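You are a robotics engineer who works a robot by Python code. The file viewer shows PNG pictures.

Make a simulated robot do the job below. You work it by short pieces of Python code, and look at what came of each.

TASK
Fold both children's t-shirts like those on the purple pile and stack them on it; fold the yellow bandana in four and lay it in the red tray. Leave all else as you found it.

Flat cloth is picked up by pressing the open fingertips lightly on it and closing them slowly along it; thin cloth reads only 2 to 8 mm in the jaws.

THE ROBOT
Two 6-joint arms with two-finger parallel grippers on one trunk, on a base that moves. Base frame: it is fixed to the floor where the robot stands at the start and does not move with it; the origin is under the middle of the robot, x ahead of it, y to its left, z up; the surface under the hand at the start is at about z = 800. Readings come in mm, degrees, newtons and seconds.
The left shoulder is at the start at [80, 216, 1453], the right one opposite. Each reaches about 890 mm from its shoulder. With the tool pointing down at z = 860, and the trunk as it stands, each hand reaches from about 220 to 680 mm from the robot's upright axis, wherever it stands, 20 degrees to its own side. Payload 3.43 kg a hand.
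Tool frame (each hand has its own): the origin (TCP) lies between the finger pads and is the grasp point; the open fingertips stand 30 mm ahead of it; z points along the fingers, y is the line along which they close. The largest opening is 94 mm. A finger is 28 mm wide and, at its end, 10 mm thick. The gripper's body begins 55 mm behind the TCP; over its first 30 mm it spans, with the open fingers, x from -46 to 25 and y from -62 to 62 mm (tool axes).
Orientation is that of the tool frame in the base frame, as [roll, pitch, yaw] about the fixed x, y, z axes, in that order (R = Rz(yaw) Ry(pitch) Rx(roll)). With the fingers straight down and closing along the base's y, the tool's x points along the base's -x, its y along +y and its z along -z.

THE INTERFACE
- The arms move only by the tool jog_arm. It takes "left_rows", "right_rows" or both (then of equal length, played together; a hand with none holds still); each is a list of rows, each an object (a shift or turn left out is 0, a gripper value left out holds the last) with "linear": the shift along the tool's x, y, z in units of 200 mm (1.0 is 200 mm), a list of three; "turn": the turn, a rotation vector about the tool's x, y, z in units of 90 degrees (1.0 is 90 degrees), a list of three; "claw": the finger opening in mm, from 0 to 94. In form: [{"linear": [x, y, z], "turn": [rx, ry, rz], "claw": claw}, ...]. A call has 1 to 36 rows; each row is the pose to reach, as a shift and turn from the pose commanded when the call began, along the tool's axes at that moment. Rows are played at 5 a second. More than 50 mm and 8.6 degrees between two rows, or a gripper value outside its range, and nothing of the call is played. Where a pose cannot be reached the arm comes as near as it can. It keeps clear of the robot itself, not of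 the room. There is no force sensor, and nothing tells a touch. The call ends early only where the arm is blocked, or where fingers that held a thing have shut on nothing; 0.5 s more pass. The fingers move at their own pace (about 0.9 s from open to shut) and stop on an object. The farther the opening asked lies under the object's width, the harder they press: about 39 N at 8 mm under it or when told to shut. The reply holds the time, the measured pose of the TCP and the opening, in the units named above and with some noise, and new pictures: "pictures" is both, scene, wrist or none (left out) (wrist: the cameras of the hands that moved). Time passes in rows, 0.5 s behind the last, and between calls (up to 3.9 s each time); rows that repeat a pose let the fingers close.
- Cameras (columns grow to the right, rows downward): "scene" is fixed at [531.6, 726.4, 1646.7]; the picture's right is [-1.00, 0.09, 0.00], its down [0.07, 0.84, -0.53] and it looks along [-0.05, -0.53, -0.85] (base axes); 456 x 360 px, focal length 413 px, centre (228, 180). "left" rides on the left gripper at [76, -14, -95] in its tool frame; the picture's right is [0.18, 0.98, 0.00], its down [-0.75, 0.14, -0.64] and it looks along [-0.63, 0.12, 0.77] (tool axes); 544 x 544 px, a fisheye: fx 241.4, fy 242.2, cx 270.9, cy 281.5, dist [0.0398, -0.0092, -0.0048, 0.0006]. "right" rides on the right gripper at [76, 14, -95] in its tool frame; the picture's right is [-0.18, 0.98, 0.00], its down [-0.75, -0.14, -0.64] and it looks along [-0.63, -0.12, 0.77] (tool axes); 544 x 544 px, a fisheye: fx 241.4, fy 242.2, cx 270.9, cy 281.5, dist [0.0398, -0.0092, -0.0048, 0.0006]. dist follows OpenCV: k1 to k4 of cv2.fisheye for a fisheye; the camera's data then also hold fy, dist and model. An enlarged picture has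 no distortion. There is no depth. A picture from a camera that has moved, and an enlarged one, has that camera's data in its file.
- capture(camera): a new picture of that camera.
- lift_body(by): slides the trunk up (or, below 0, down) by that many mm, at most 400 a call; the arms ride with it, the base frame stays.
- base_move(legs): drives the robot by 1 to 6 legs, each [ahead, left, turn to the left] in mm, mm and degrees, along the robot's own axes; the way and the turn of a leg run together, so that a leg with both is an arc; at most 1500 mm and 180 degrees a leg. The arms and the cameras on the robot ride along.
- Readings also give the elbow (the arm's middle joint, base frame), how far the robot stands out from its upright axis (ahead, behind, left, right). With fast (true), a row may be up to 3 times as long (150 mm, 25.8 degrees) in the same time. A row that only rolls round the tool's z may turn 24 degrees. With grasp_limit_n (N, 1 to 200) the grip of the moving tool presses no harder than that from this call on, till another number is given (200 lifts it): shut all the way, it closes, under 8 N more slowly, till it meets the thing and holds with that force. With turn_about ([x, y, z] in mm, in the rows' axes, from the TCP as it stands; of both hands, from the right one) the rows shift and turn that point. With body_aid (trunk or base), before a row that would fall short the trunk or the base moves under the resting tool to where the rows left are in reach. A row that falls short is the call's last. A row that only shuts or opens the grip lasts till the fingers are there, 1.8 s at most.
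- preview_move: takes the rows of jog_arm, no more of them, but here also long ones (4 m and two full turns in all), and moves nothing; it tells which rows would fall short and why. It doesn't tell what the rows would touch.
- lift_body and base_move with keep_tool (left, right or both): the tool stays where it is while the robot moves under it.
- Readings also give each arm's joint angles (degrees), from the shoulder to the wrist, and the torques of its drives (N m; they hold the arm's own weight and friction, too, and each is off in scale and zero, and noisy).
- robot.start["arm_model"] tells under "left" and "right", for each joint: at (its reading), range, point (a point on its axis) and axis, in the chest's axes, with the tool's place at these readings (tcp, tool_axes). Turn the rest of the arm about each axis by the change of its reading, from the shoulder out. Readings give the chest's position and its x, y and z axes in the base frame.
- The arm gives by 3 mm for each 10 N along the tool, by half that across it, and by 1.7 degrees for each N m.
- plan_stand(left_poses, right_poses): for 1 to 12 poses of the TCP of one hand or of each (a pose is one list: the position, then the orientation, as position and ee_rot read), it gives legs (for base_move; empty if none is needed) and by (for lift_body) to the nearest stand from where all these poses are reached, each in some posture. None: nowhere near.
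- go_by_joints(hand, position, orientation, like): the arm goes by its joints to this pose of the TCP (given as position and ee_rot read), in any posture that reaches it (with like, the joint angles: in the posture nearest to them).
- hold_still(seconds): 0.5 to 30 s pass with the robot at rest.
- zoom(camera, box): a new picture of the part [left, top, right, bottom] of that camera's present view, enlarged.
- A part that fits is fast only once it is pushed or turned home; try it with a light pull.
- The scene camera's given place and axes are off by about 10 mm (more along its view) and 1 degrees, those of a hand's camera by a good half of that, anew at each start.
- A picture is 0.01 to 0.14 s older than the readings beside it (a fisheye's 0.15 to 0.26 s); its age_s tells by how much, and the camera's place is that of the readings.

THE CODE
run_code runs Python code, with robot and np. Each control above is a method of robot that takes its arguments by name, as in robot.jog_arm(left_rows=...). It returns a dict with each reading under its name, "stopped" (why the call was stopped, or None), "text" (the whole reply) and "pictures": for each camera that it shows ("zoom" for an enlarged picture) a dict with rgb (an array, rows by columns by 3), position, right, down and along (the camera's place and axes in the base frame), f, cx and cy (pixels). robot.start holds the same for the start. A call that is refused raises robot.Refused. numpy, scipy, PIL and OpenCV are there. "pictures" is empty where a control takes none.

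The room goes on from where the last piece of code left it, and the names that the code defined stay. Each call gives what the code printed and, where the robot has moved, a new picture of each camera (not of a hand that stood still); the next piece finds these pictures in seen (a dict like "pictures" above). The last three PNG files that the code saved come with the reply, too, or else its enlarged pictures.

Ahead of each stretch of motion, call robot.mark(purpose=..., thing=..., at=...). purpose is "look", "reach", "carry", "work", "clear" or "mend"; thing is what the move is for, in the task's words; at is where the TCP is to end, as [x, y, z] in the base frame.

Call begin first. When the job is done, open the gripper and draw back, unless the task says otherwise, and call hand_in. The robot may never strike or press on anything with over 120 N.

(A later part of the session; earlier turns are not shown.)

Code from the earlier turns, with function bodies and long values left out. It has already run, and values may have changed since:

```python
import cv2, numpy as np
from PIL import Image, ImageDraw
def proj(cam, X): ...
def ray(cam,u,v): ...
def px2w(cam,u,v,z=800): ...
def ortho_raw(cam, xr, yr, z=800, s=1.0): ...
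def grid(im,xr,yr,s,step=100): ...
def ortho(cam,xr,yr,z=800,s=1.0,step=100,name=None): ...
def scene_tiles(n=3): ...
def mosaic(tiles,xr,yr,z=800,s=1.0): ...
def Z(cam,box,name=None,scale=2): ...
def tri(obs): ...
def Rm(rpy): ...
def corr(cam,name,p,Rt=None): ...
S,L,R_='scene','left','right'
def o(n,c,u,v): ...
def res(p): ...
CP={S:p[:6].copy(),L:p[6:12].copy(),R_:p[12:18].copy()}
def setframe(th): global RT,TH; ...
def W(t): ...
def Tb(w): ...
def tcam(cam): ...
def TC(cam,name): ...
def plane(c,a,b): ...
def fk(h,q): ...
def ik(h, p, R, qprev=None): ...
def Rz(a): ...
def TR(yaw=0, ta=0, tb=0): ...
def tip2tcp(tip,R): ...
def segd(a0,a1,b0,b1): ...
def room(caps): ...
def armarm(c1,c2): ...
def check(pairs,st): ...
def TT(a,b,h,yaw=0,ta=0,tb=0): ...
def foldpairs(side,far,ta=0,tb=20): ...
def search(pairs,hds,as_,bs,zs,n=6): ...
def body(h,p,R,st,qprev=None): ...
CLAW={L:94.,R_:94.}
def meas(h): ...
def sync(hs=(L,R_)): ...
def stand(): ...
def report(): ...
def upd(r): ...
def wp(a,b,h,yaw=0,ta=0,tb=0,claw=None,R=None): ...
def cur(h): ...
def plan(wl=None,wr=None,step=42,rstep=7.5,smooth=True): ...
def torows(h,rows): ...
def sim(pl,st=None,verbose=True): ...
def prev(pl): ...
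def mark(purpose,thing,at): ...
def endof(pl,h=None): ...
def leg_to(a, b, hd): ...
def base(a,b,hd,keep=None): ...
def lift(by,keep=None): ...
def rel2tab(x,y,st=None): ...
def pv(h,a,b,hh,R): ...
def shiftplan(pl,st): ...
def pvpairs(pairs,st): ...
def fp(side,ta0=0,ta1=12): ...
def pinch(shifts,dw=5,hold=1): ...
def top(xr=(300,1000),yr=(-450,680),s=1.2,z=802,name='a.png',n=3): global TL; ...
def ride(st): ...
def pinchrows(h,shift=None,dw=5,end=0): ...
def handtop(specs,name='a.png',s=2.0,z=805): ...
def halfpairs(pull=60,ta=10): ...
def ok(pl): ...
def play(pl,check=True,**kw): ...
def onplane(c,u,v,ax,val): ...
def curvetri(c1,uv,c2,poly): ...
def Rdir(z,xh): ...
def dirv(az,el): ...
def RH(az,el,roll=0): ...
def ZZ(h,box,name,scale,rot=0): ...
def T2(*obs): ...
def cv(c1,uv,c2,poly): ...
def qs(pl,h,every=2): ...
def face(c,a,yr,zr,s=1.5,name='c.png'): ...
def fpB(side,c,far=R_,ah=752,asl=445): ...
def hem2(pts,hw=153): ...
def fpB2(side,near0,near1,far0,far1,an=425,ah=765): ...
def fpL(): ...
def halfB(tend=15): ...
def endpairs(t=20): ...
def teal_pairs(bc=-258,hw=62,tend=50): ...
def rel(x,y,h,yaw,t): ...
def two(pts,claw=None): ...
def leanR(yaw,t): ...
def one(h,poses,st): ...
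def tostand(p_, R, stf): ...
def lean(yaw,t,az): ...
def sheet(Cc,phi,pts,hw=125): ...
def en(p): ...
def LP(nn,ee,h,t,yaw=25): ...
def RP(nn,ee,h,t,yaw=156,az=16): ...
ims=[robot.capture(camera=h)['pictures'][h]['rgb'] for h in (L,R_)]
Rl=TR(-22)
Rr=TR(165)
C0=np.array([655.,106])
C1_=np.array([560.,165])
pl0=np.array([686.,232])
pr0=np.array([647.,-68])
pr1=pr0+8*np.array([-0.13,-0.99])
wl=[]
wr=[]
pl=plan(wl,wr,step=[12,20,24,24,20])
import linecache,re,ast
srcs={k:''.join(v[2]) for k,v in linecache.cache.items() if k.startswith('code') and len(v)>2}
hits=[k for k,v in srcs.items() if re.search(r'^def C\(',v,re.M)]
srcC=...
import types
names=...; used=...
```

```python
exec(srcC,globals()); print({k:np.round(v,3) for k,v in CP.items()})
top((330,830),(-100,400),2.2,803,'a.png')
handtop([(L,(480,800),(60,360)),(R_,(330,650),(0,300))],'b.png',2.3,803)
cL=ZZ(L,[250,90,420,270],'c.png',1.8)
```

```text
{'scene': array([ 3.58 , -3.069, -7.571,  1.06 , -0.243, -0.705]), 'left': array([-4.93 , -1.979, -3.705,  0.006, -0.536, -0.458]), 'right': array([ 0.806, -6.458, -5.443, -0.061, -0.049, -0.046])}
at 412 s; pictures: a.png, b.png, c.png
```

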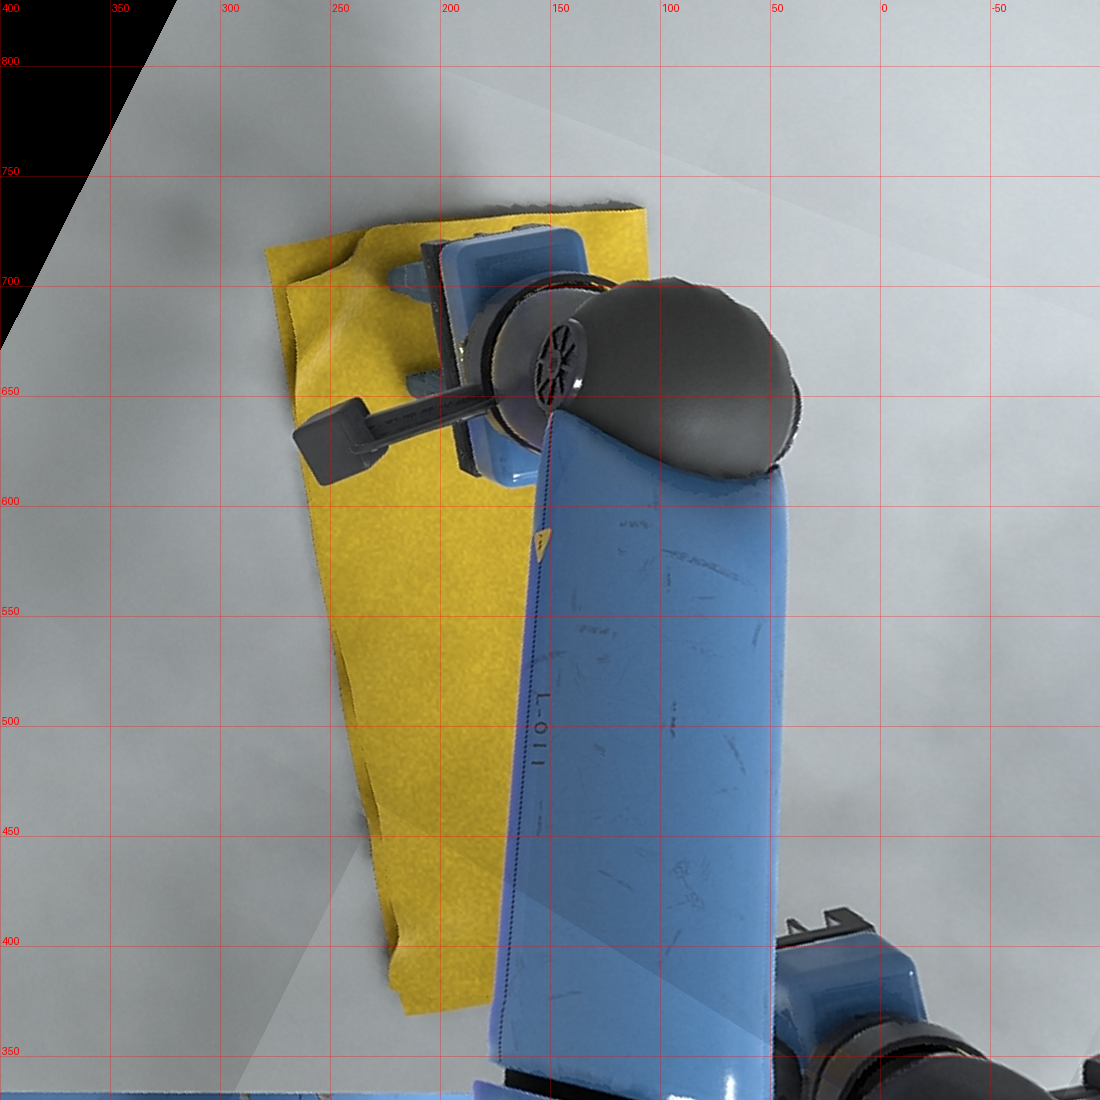

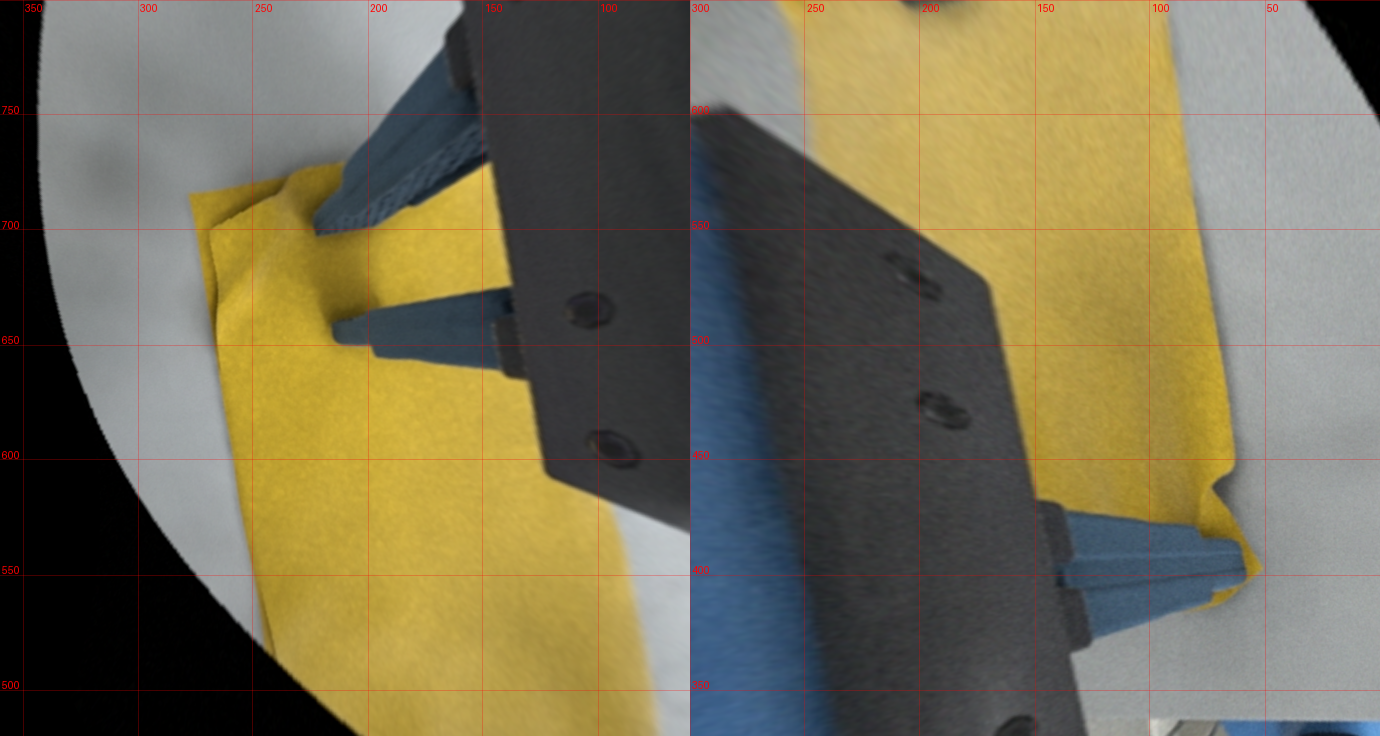

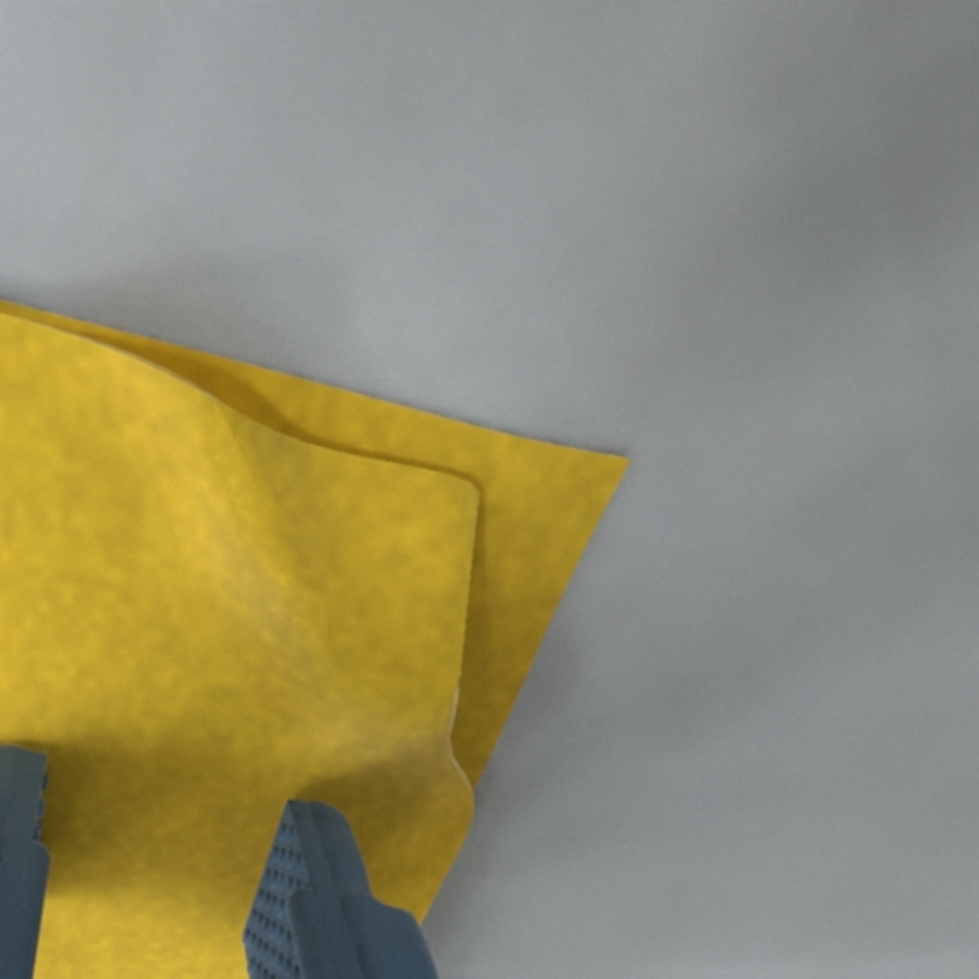

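```python
E2=np.array([np.cos(np.radians(10)),np.sin(np.radians(10))]); N2=np.array([-E2[1],E2[0]])
PLp=np.array([688.,243]); PRp=np.array([705.,131])
def f2(d,h,t):
    return (wp(*(PLp-d*E2),h,R=lean(-80,t,10)),wp(*(PRp-d*E2),h,R=lean(100,t,10)))
def prs(lst): return [tuple((tip2tcp(w[0],w[1]),w[1]) for w in f2(*x)) for x in lst]
for te in (10,20,30):
    print(te); search(prs([(0,-2,0),(18,0,0),(70,90,12),(150,135,25),(240,90,te),(295,14,te),(320,14,te),(150,0,-3)]),[0,5,10],[60,85,110,130],[110,135,160],[1350,1385,1421],4)
```

```text
10
((np.float64(6.7), 95, 'table/3', 23), (85, 160, 0, 1385))
((np.float64(8.5), 95, 'table/3', 23), (110, 110, 0, 1385))
((np.float64(6.0), 95, 'table/3', 23), (110, 135, 0, 1385))
((np.float64(8.3), 95, 'table/3', 23), (85, 110, 5, 1385))
20
((np.float64(6.3), 95, 'table/3', 23), (85, 110, 0, 1350))
((np.float64(7.1), 95, 'table/3', 23), (60, 110, 5, 1350))
((np.float64(5.8), 95, 'table/3', 23), (60, 110, 10, 1350))
((np.float64(4.4), 95, 'table/3', 23), (60, 135, 5, 1350))
30
((np.float64(0.7), 90, 'table/3', 23), (60, 110, 5, 1350))
((np.float64(-1.3), 90, 'table/3', 23), (60, 110, 10, 1350))
((np.float64(-2.4), 90, 'table/3', 23), (60, 135, 0, 1350))
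at 412 s; pictures: none, as the robot has not moved
```

```python
stF=(86,110,1,1366)
print(check(prs([(0,-2,0),(18,0,0),(70,90,14),(150,135,28),(240,90,20),(295,14,18),(320,14,16),(150,0,-3)]),stF))
s_=stand()
def back(w,dz):
    Rr=Rz(s_[2]-stF[2]); p=Rr@(w[0]-np.array([stF[0],stF[1],0]))+np.array([s_[0],s_[1],dz]); return (p,Rr@w[1],40)
tl,Rl,_=cur(L); tr,Rr,_=cur(R_)
a_,b_=f2(0,32,0)
wl=[wp(tl[0],tl[1],22,R=Rl),wp(672,235,70,R=Rl,claw=40),back(a_,55)]
wr=[wp(tr[0],tr[1],24,R=Rr),wp(520,100,75,R=lean(100,6,10),claw=25),back(b_,55)]
pl=plan(wl,wr,step=[12,40,35]); sim(pl); print(wl[-1][0],wr[-1][0])
mark('reach','yellow bandana, far corners',tip2tcp(*b_[:2]))
play(pl)
r=base(stF[0],stF[1],stF[2]); print(r['stopped']); lift(-55); report()
handtop([(L,(600,800),(150,350)),(R_,(600,800),(40,240))],'b.png',3.2,803)
```

```text
(np.float64(6.2), 95, 'table/3', 23)
11 rows {'reach': (3.4, 'left', 0, 'D'), 'room': (108, 'left', 0, 'table/3'), 'arms': (23, 10), 'dq': (15.8, 'right', 10)}
[661.67675824 242.40513219 886.        ] [675.8477455 130.012147  886.       ]
None
t 418.1 stand [8.6600e+01 1.0980e+02 1.0000e+00 1.3669e+03] stopped None
  left tip [686.3 243.1 831.3] err [0. 0. 0.] ang 0.0 open 40.7 q [-10.0, 29.0, 0.0, 67.0, 0.0, -96.0, -71.0] tq [-1.67, 23.64, -1.02, 5.17, -0.03, 0.19, -0.17]
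  right tip [704.5 130.5 830.6] err [0. 0. 0.] ang 0.0 open 40.3 q [-23.0, 41.0, 0.0, 46.0, -0.0, -87.0, -76.0] tq [-0.49, 20.62, -0.2, 8.47, 0.19, 0.0, 0.12]
at 418 s; pictures: scene, right, left, b.png
```

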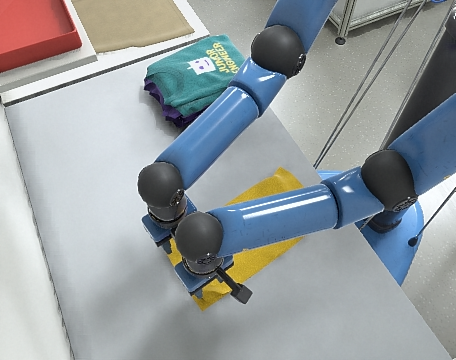

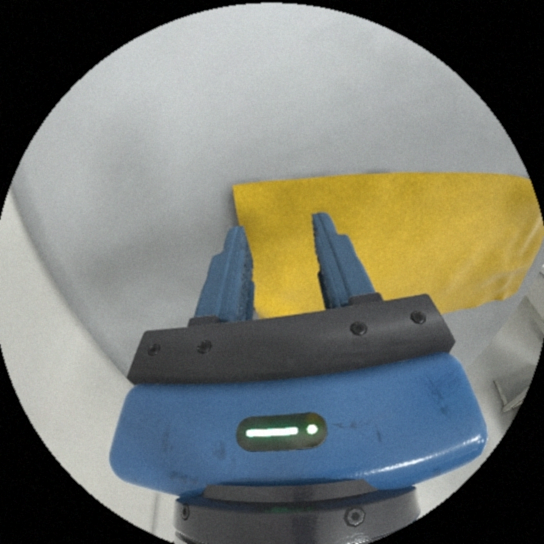

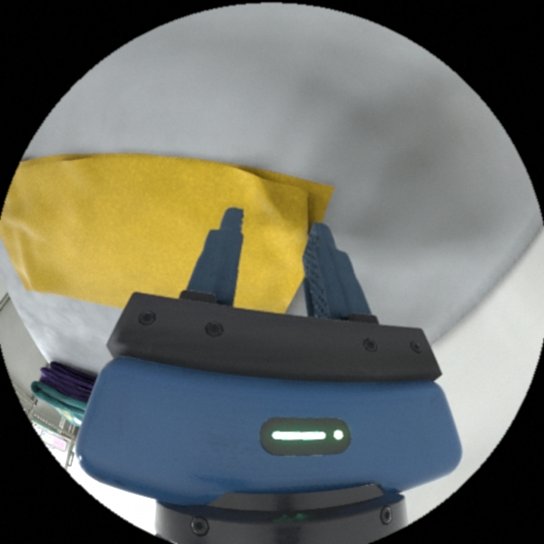

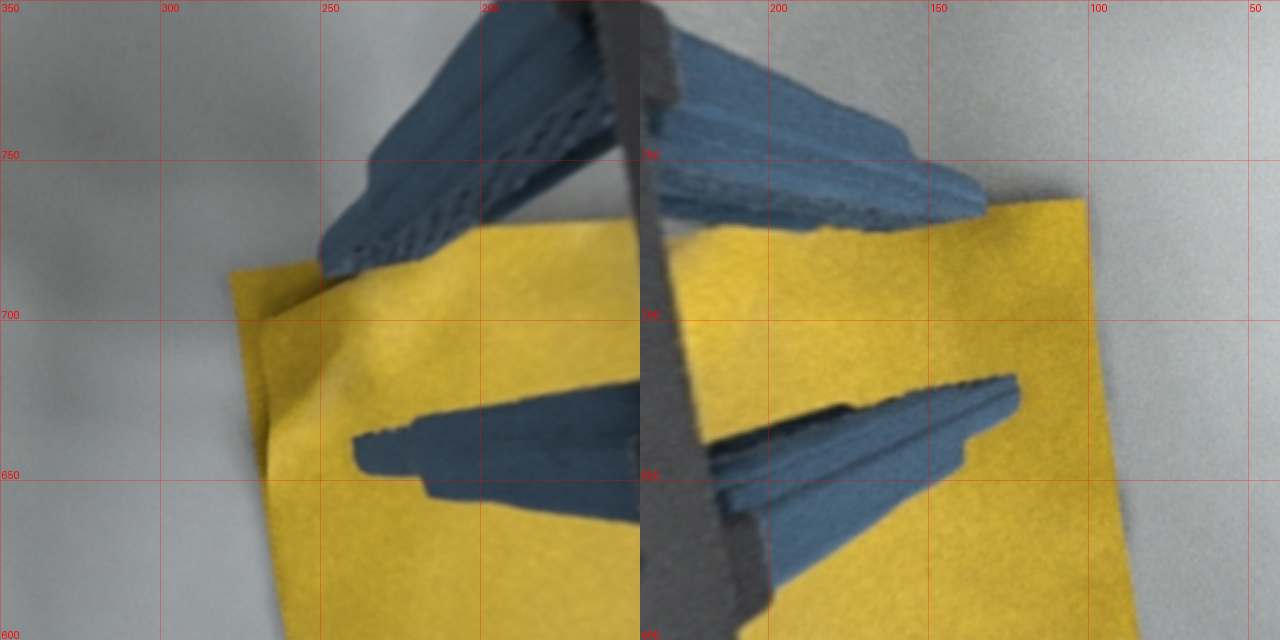

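```python
PLp=np.array([686.,243]); PRp=np.array([705.,130])
def f2l(lst):
    w=[f2(*x) for x in lst]; return [a for a,b in w],[b for a,b in w]
wl,wr=f2l([(0,10,0),(0,-1.5,0)])
pl=plan(wl,wr,step=[14,6])
mark('reach','yellow bandana, far corners',endof(pl,L))
play(pl); report()
pinch({L:np.r_[-E2,0],R_:np.r_[-E2,0]},dw=4); report()
wl,wr=f2l([(24,22,2),(50,70,10)])
pl=plan(wl,wr,step=[12,20]); sim(pl)
mark('work','yellow bandana, second fold',endof(pl,L))
play(pl); report()
ims=[robot.capture(camera=h)['pictures'][h]['rgb'] for h in (L,R_)]
Image.fromarray(np.hstack(ims)).resize((1632,816),Image.LANCZOS).save('c.png')
cS=ZZ(S,[140,160,340,330],'b.png',2.4)
```

```text
t 419.7 stand [8.4300e+01 1.0960e+02 1.0000e+00 1.3669e+03] stopped None
  left tip [685.9 242.6 801.7] err [-0.2 -0.4  4.2] ang 0.3 open 39.9 q [-10.0, 30.0, 0.0, 60.0, -0.0, -90.0, -71.0] tq [-1.86, 17.67, -0.92, 3.64, 0.09, -0.28, -0.15]
  right tip [704.7 130.3 801.8] err [-0.4  0.3  4.3] ang 0.3 open 40.3 q [-23.0, 44.0, 0.0, 35.0, -0.0, -79.0, -76.0] tq [-1.11, 15.54, 0.21, 6.04, 0.28, -0.17, 0.13]
t 422.4 stand [8.4700e+01 1.0970e+02 1.0000e+00 1.3668e+03] stopped None
  left tip [669.  238.9 802. ] err [ 0.5 -1.1  4.5] ang 0.5 open 1.9 q [-11.0, 26.0, 0.0, 66.0, -0.0, -92.0, -70.0] tq [-1.11, 15.71, -1.03, 3.45, -0.07, -0.84, -0.16]
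  right tip [688.2 127.6 801.9] err [0.6 0.6 4.4] ang 0.7 open 1.9 q [-23.0, 38.0, 0.0, 46.0, -0.0, -84.0, -76.0] tq [0.25, 15.26, 0.02, 5.08, 0.17, -0.61, 0.18]
6 rows {'reach': (14.7, 'left', 5, 'j6'), 'room': (101, 'right', 0, 'table/3'), 'arms': (25, 5), 'dq': (8.7, 'right', 4)}
t 424.7 stand [8.6800e+01 1.0990e+02 1.0000e+00 1.3668e+03] stopped None
  left tip [636.4 233.8 869.3] err [-0.2 -0.4  0.4] ang 0.5 open 1.9 q [-14.0, 16.0, 0.0, 94.0, -4.0, -101.0, -68.0] tq [-1.37, 19.26, -1.04, 5.25, -0.18, 0.3, -0.16]
  right tip [654.9 120.7 868.7] err [-0.9 -0.7 -0.3] ang 0.2 open 1.9 q [-25.0, 24.0, 0.0, 82.0, -3.0, -96.0, -75.0] tq [-0.33, 16.02, 0.11, 9.15, 0.11, 0.14, 0.15]
at 425 s; pictures: scene, right, left, c.png, b.png
```

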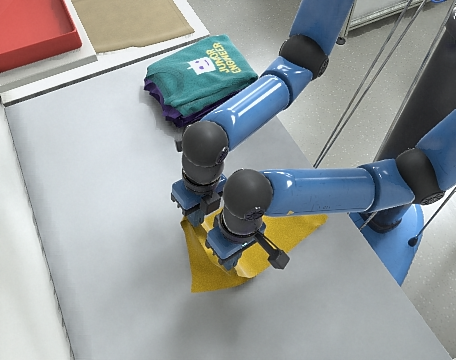

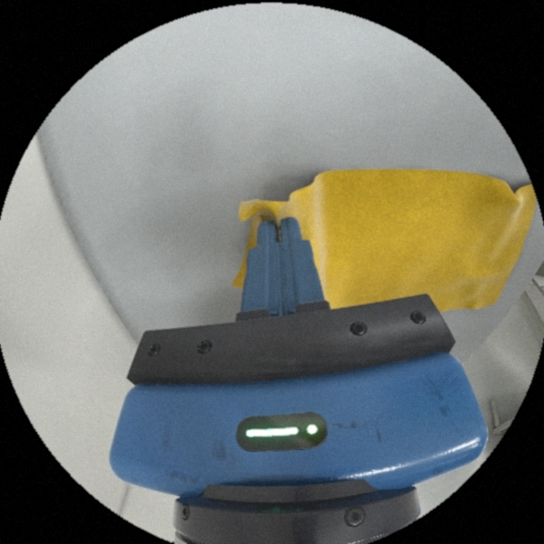

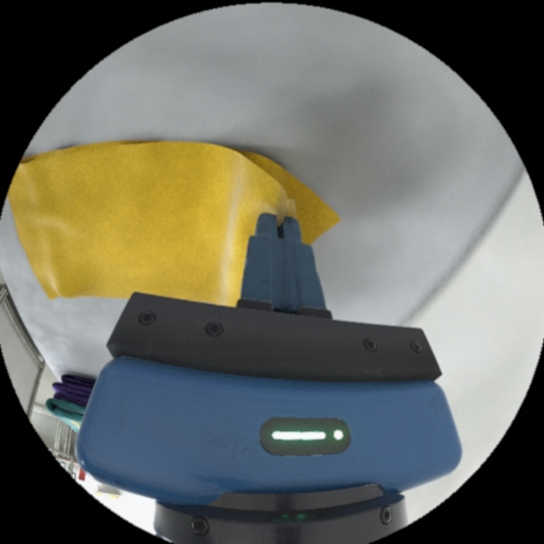

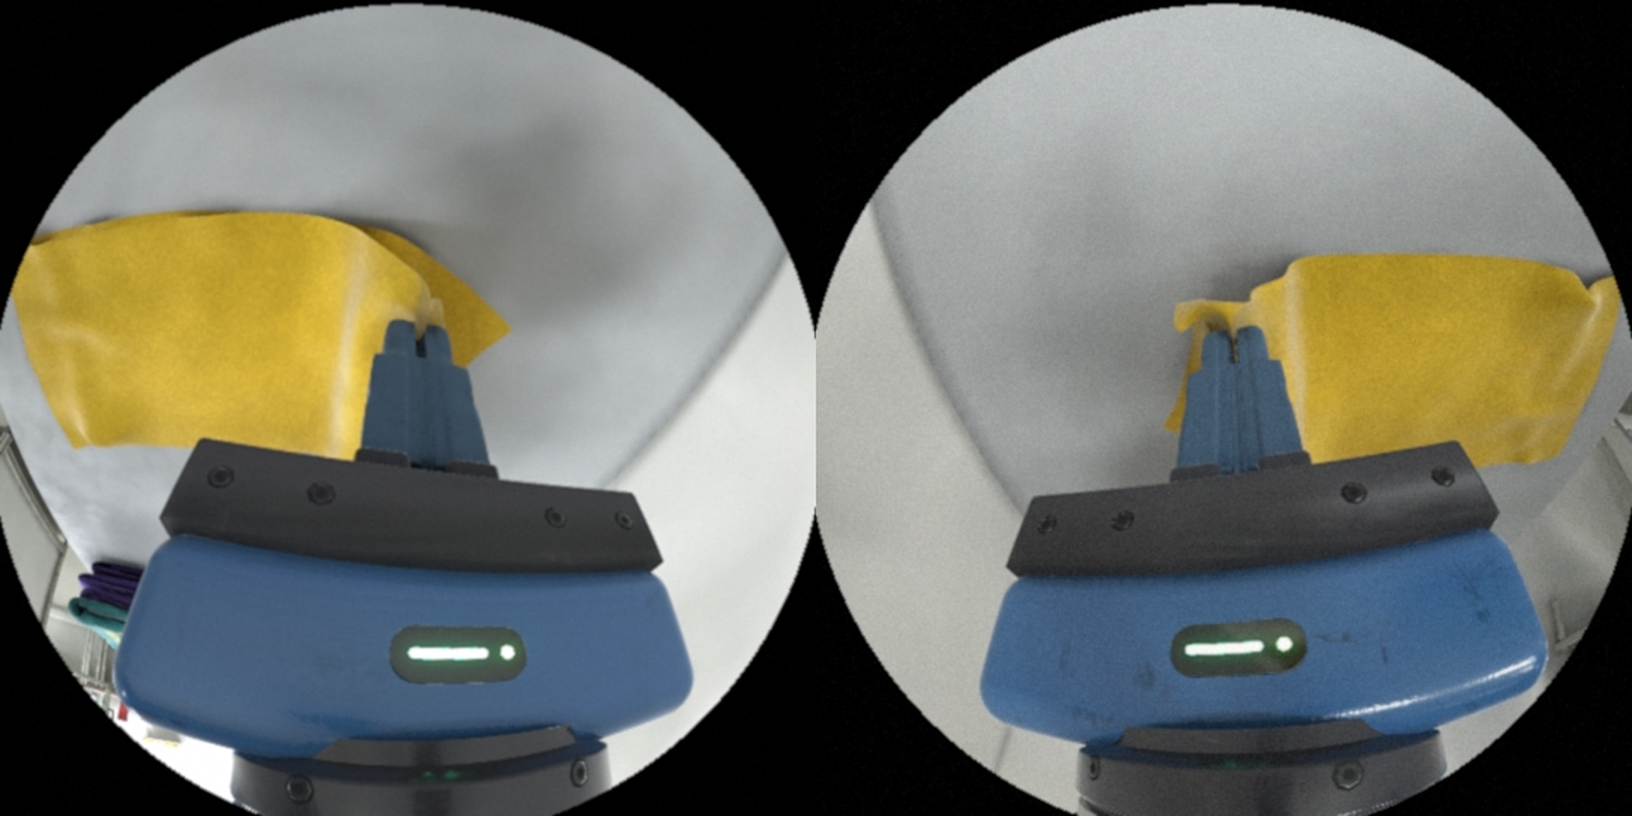

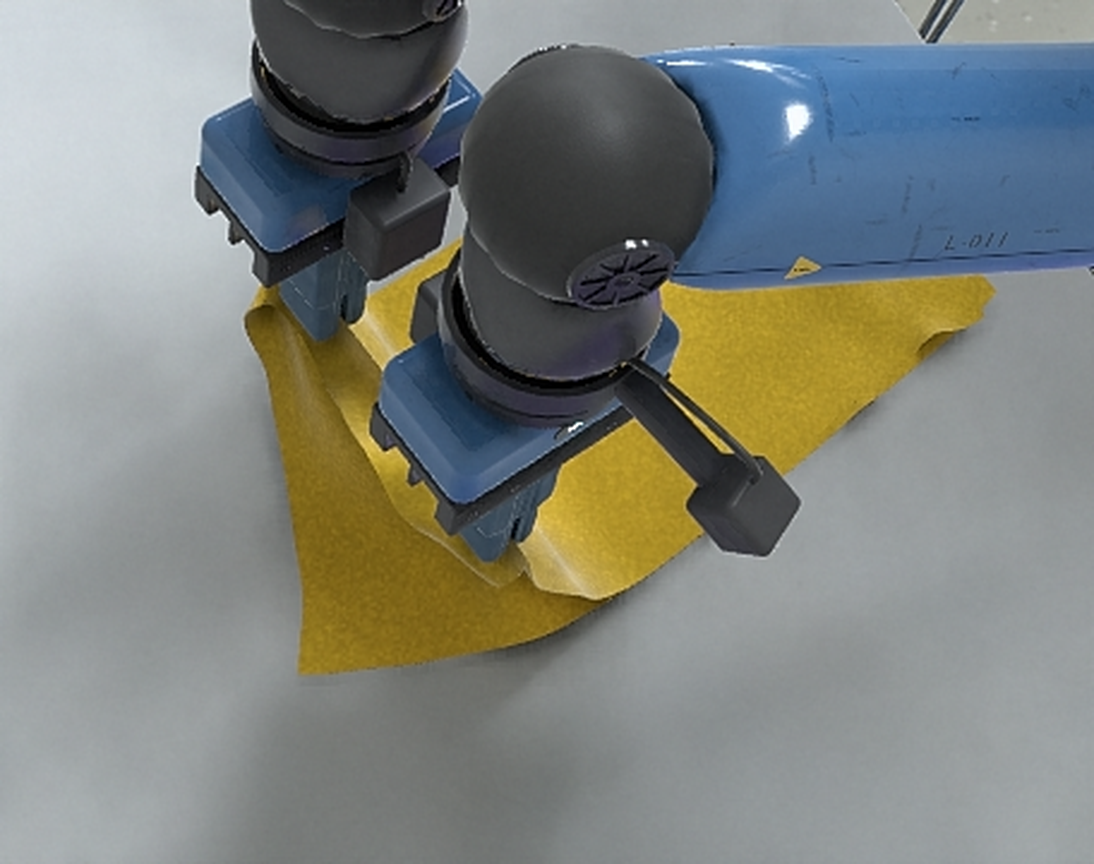

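```python
report()
print(E2,N2,PLp,PRp)
```

```text
t 424.7 stand [8.6800e+01 1.0990e+02 1.0000e+00 1.3668e+03] stopped None
  left tip [636.4 233.8 869.3] err [-0.2 -0.4  0.4] ang 0.5 open 1.9 q [-14.0, 16.0, 0.0, 94.0, -4.0, -101.0, -68.0] tq [-1.37, 19.26, -1.04, 5.25, -0.18, 0.3, -0.16]
  right tip [654.9 120.7 868.7] err [-0.9 -0.7 -0.3] ang 0.2 open 1.9 q [-25.0, 24.0, 0.0, 82.0, -3.0, -96.0, -75.0] tq [-0.33, 16.02, 0.11, 9.15, 0.11, 0.14, 0.15]
[0.98480775 0.17364818] [-0.17364818  0.98480775] [686. 243.] [705. 130.]
at 425 s; pictures: none, as the robot has not moved
```

```python
r=robot.capture(camera='scene'); Image.fromarray(r['pictures']['scene']['rgb']).resize((912,720),Image.LANCZOS).save('s.png')
il=robot.capture(camera='left')['pictures']['left']; ir=robot.capture(camera='right')['pictures']['right']
Image.fromarray(np.hstack([il['rgb'],ir['rgb']])).resize((1632,816),Image.LANCZOS).save('h.png')
top((300,850),(-50,400),2.0,802,'a.png')
```

```text
at 425 s; pictures: s.png, h.png, a.png
```

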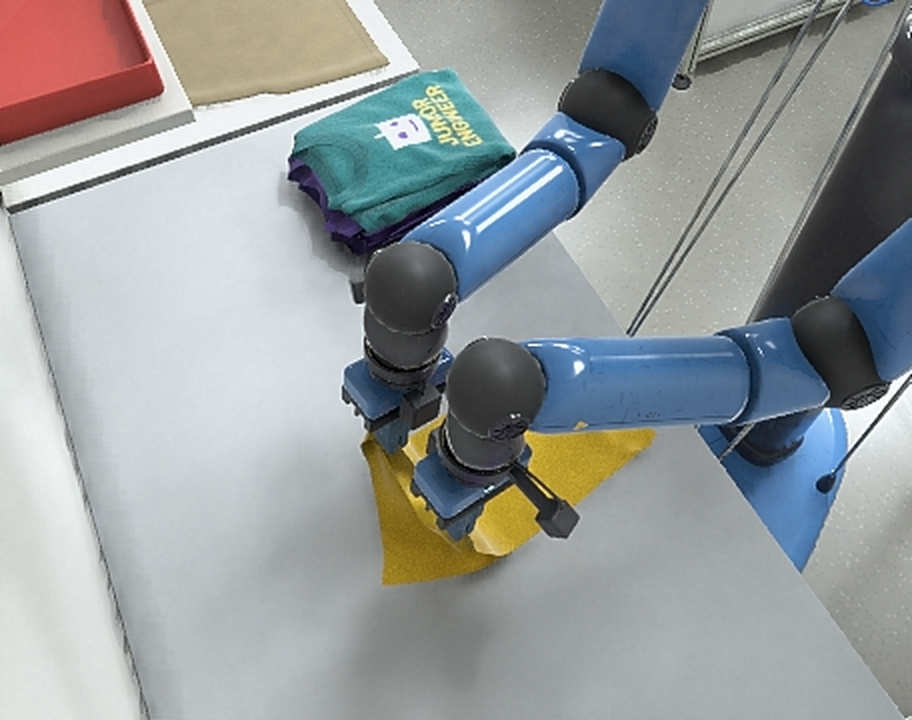

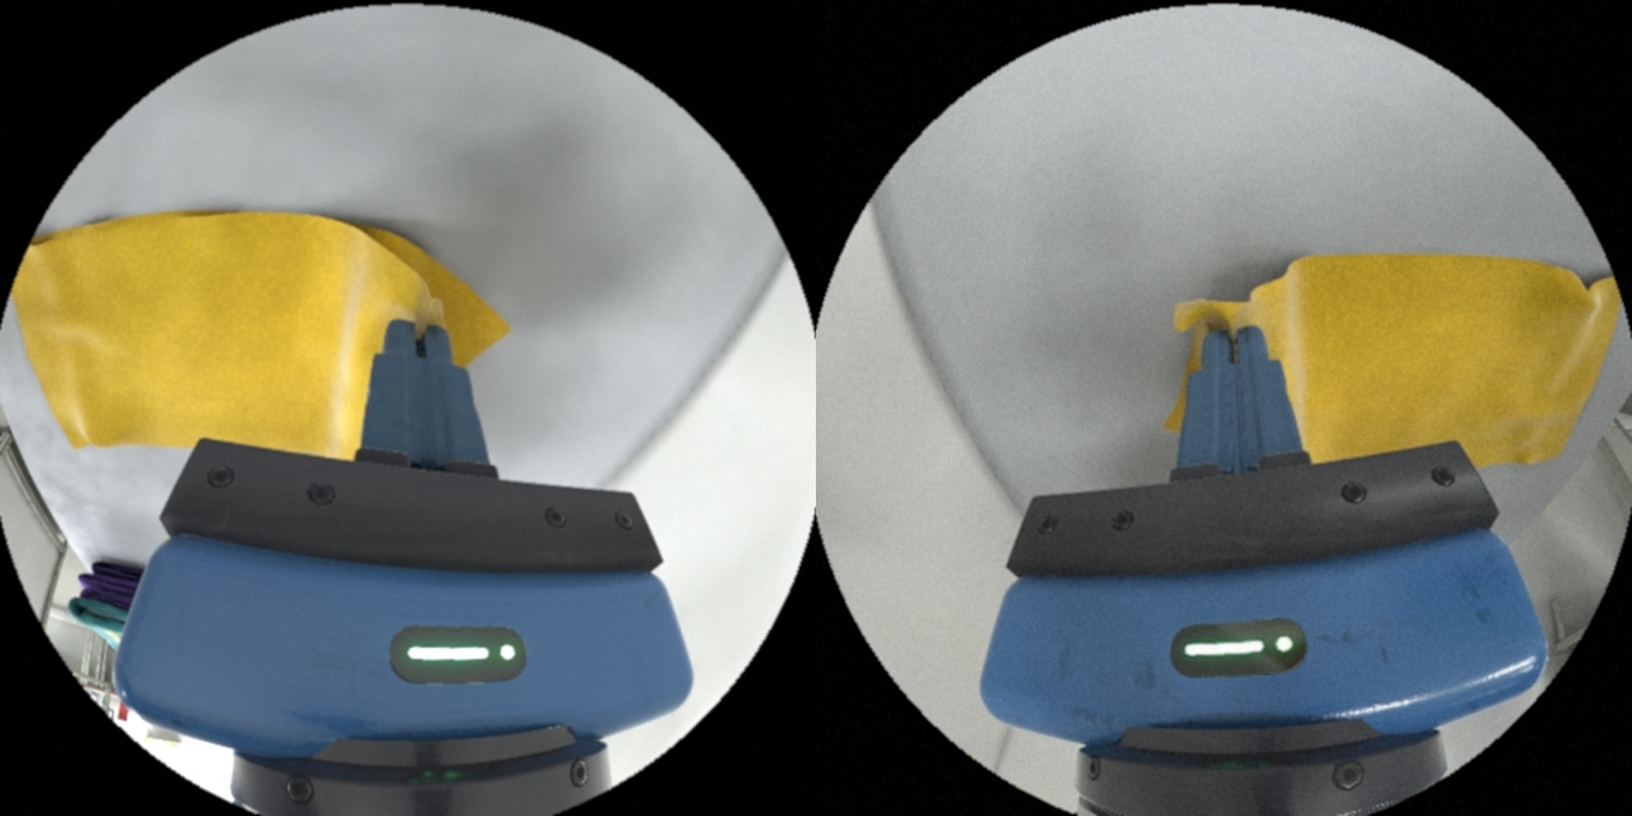

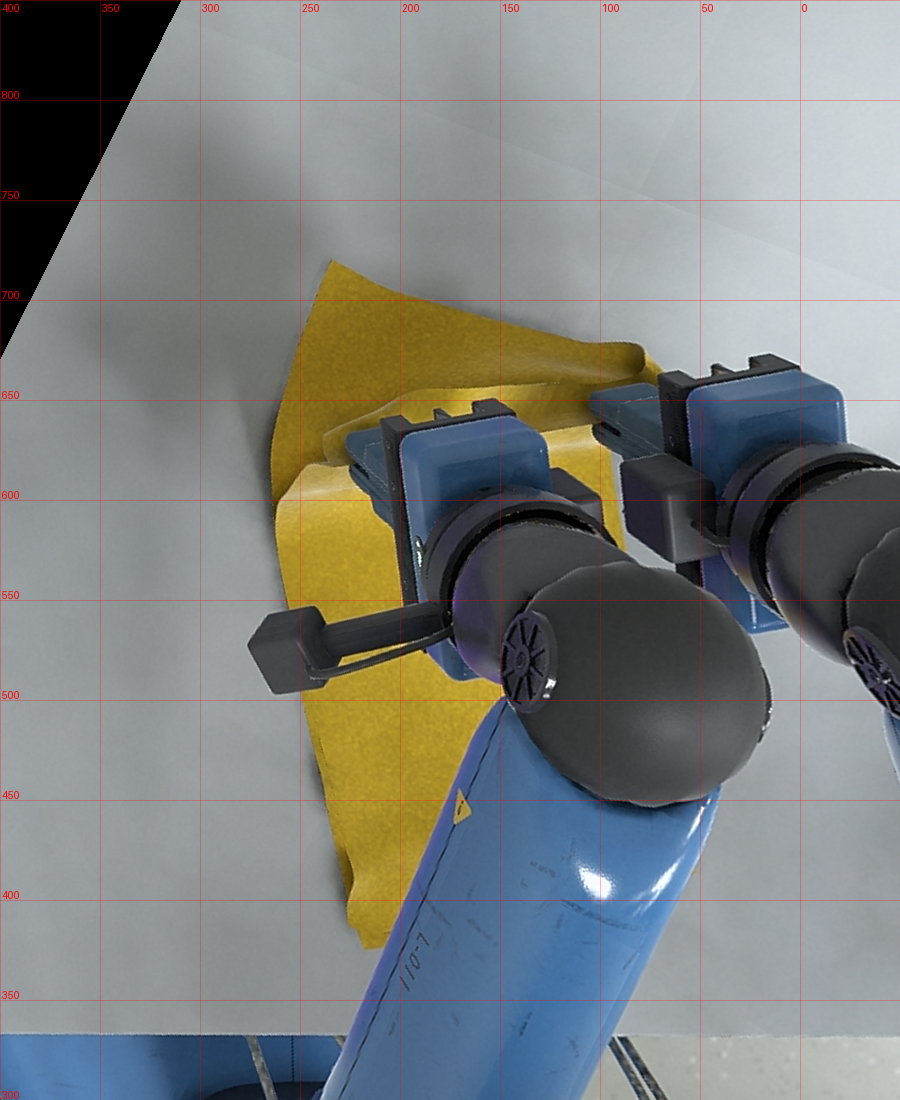

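```python
wl,wr=f2l([(27,30,9),(18,4,8)])
Rl=wl[-1][1]; yax=np.r_[E2*np.cos(np.radians(8)),np.sin(np.radians(8))]
wl.append((wl[-1][0]+yax*24+np.array([0,0,1.]),Rl,52)); wr.append(wr[-1])
wl[-2]=(wl[-2][0],wl[-2][1],CLAW[L])
pl=plan(wl,wr,step=[25,16,8]); sim(pl); print([round(x[2]) for x in pl[L]],CLAW)
mark('mend','yellow bandana',endof(pl,L))
play(pl); report()
il=robot.capture(camera='left')['pictures']['left']; ir=robot.capture(camera='right')['pictures']['right']
Image.fromarray(np.hstack([il['rgb'],ir['rgb']])).resize((1632,816),Image.LANCZOS).save('h.png')
top((300,850),(-50,400),2.0,802,'a.png')
cl=ZZ('left',[200,130,400,330],'b.png',1.6)
```

```text
8 rows {'reach': (18.8, 'left', 0, 'j6'), 'room': (99, 'left', 3, 'table/3'), 'arms': (25, 7), 'dq': (6.3, 'right', 1)}
[0, 0, 0, 0, 13, 26, 39, 52] {'left': 0.0, 'right': 0.0}
t 427.5 stand [8.6400e+01 1.0990e+02 1.0000e+00 1.3668e+03] stopped None
  left tip [691.9 243.1 807.3] err [ 0.3 -0.9 -0. ] ang 0.2 open 52.1 q [-11.0, 25.0, 0.0, 70.0, -3.0, -87.0, -70.0] tq [-1.49, 21.96, -1.01, 5.65, -0.08, 0.26, -0.15]
  right tip [687.5 126.5 803.4] err [ 0.1 -0.3  0.4] ang 0.3 open 1.9 q [-24.0, 31.0, 0.0, 59.0, -2.0, -82.0, -75.0] tq [-0.27, 17.51, -0.2, 8.75, 0.09, 0.1, 0.14]
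at 428 s; pictures: scene, right, left, h.png, a.png, b.png
```

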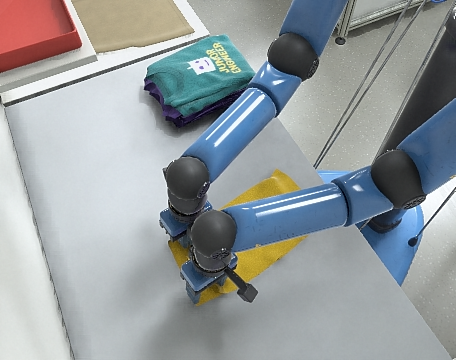

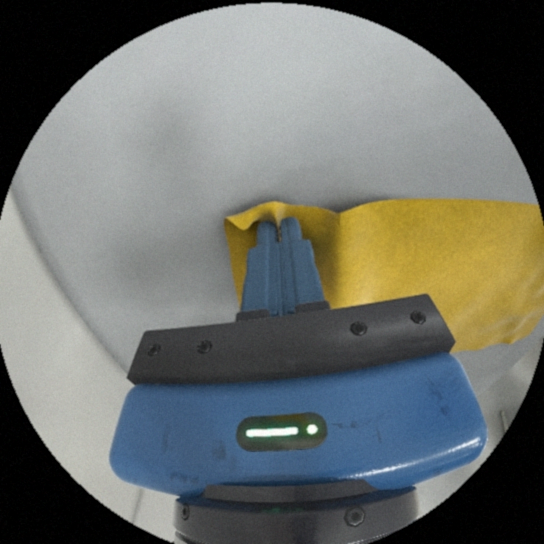

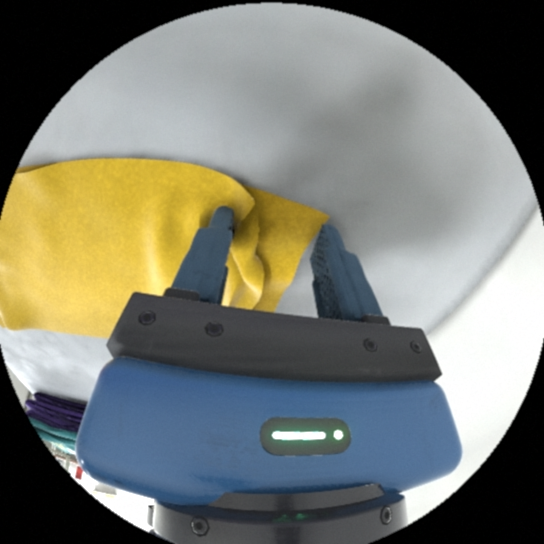

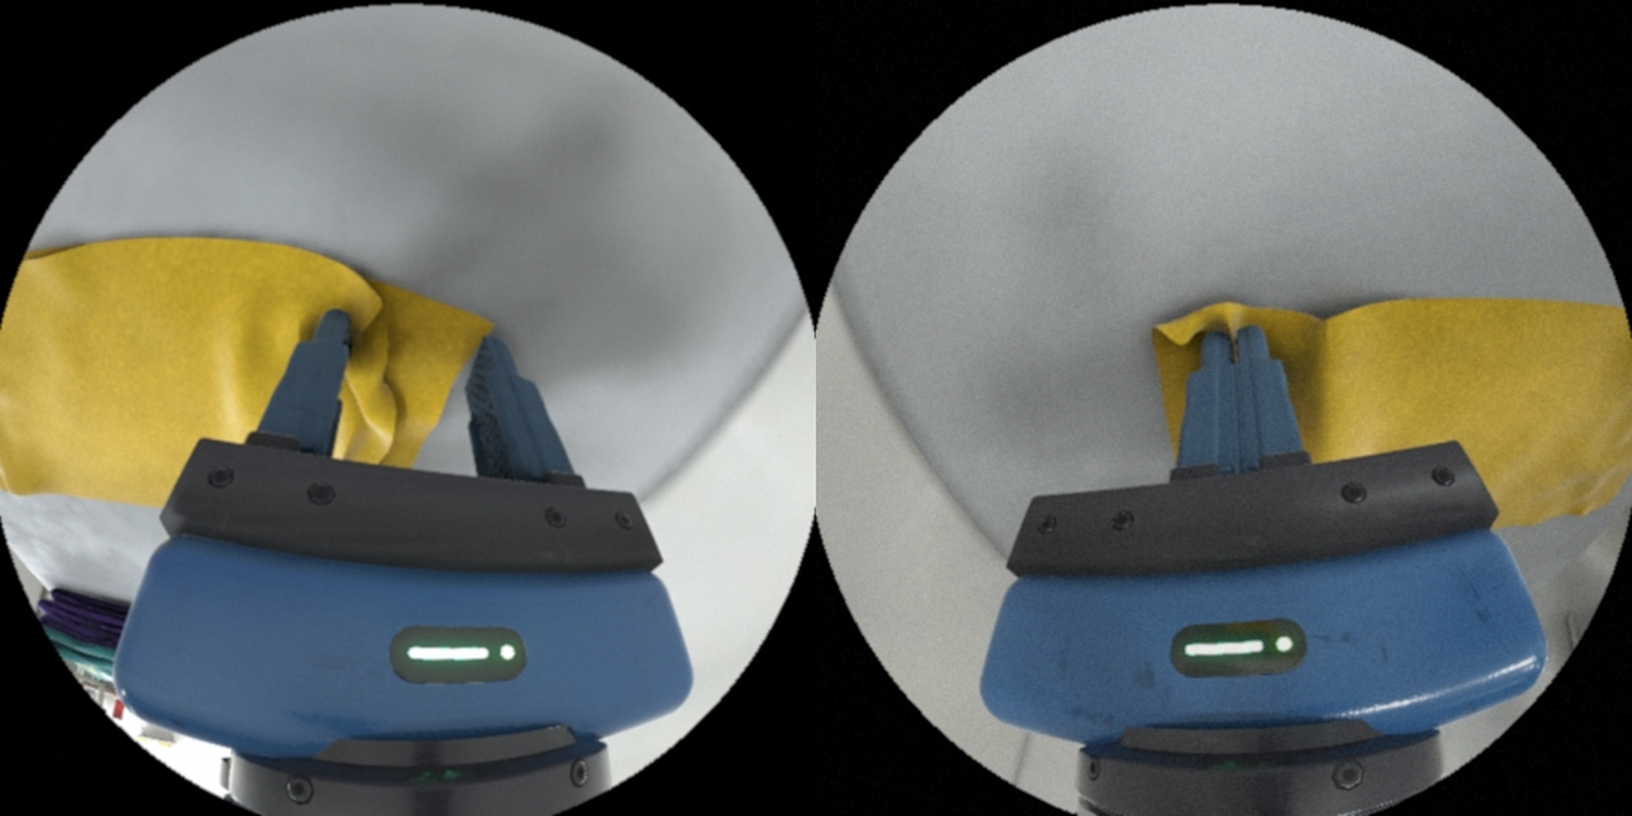

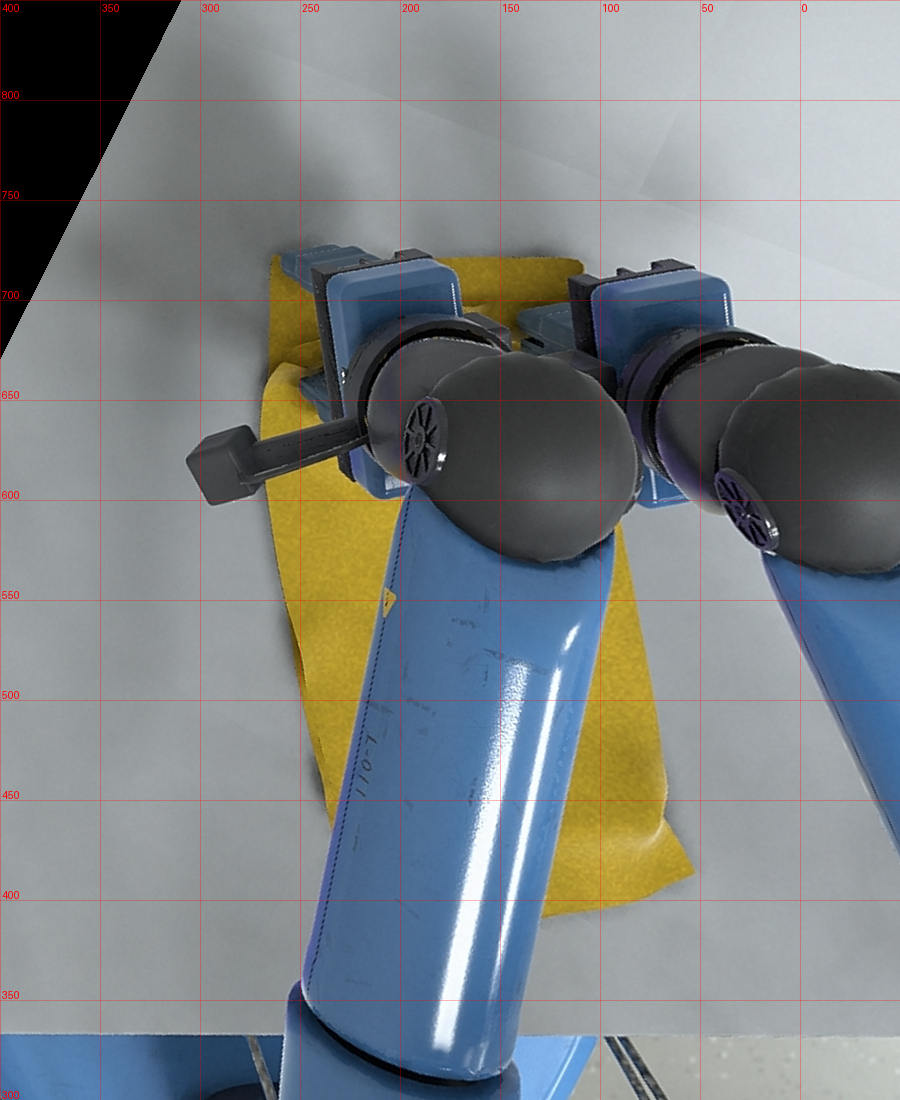

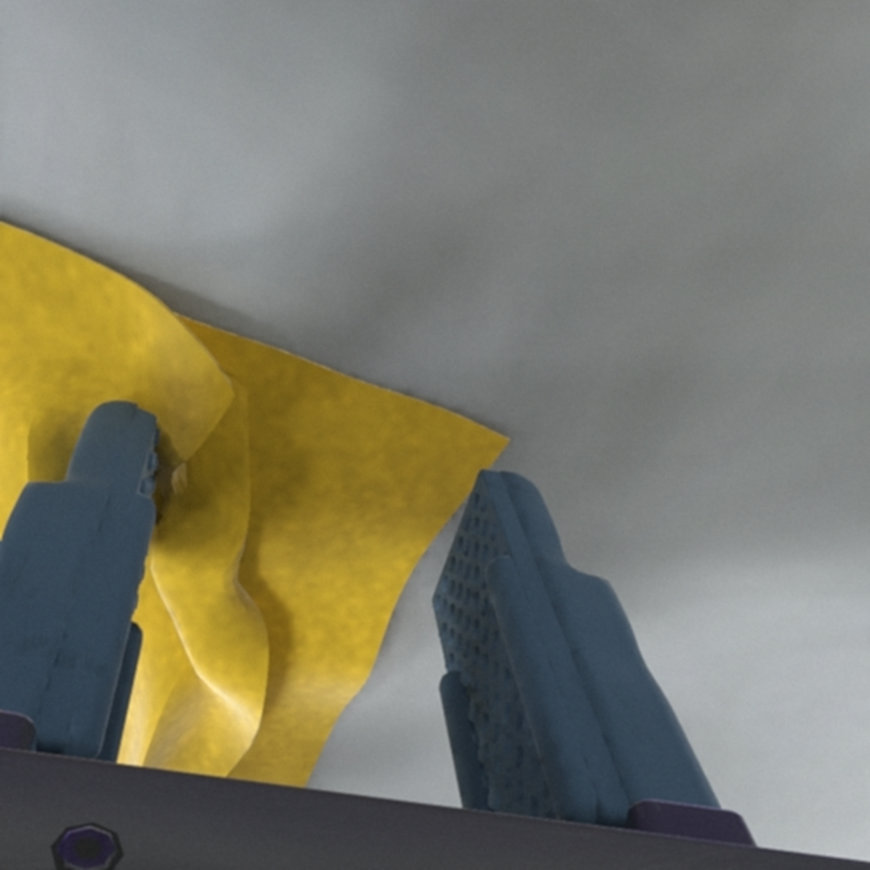

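```python
handtop([('left',(560,780),(130,330)),('right',(560,780),(30,230))],'a.png',s=4.0,z=802)
k=cl['k']
for n,(u,v) in dict(corner=(510,438),e1=(440,530),e2=(375,665),e3=(310,785),l1=(400,395),l2=(290,350),l3=(180,315),t1=(245,390),t2=(245,550),t3=(268,660)).items():
    print(n,onplane(cl,u/k,v/k,2,802))
```

```text
corner [721. 265. 802.]
e1 [718. 244. 802.]
e2 [720. 211. 802.]
e3 [721. 173. 802.]
l1 [699. 265. 802.]
l2 [680. 267. 802.]
l3 [662. 266. 802.]
t1 [675. 258. 802.]
t2 [685. 230. 802.]
t3 [698. 207. 802.]
at 428 s; pictures: a.png
```

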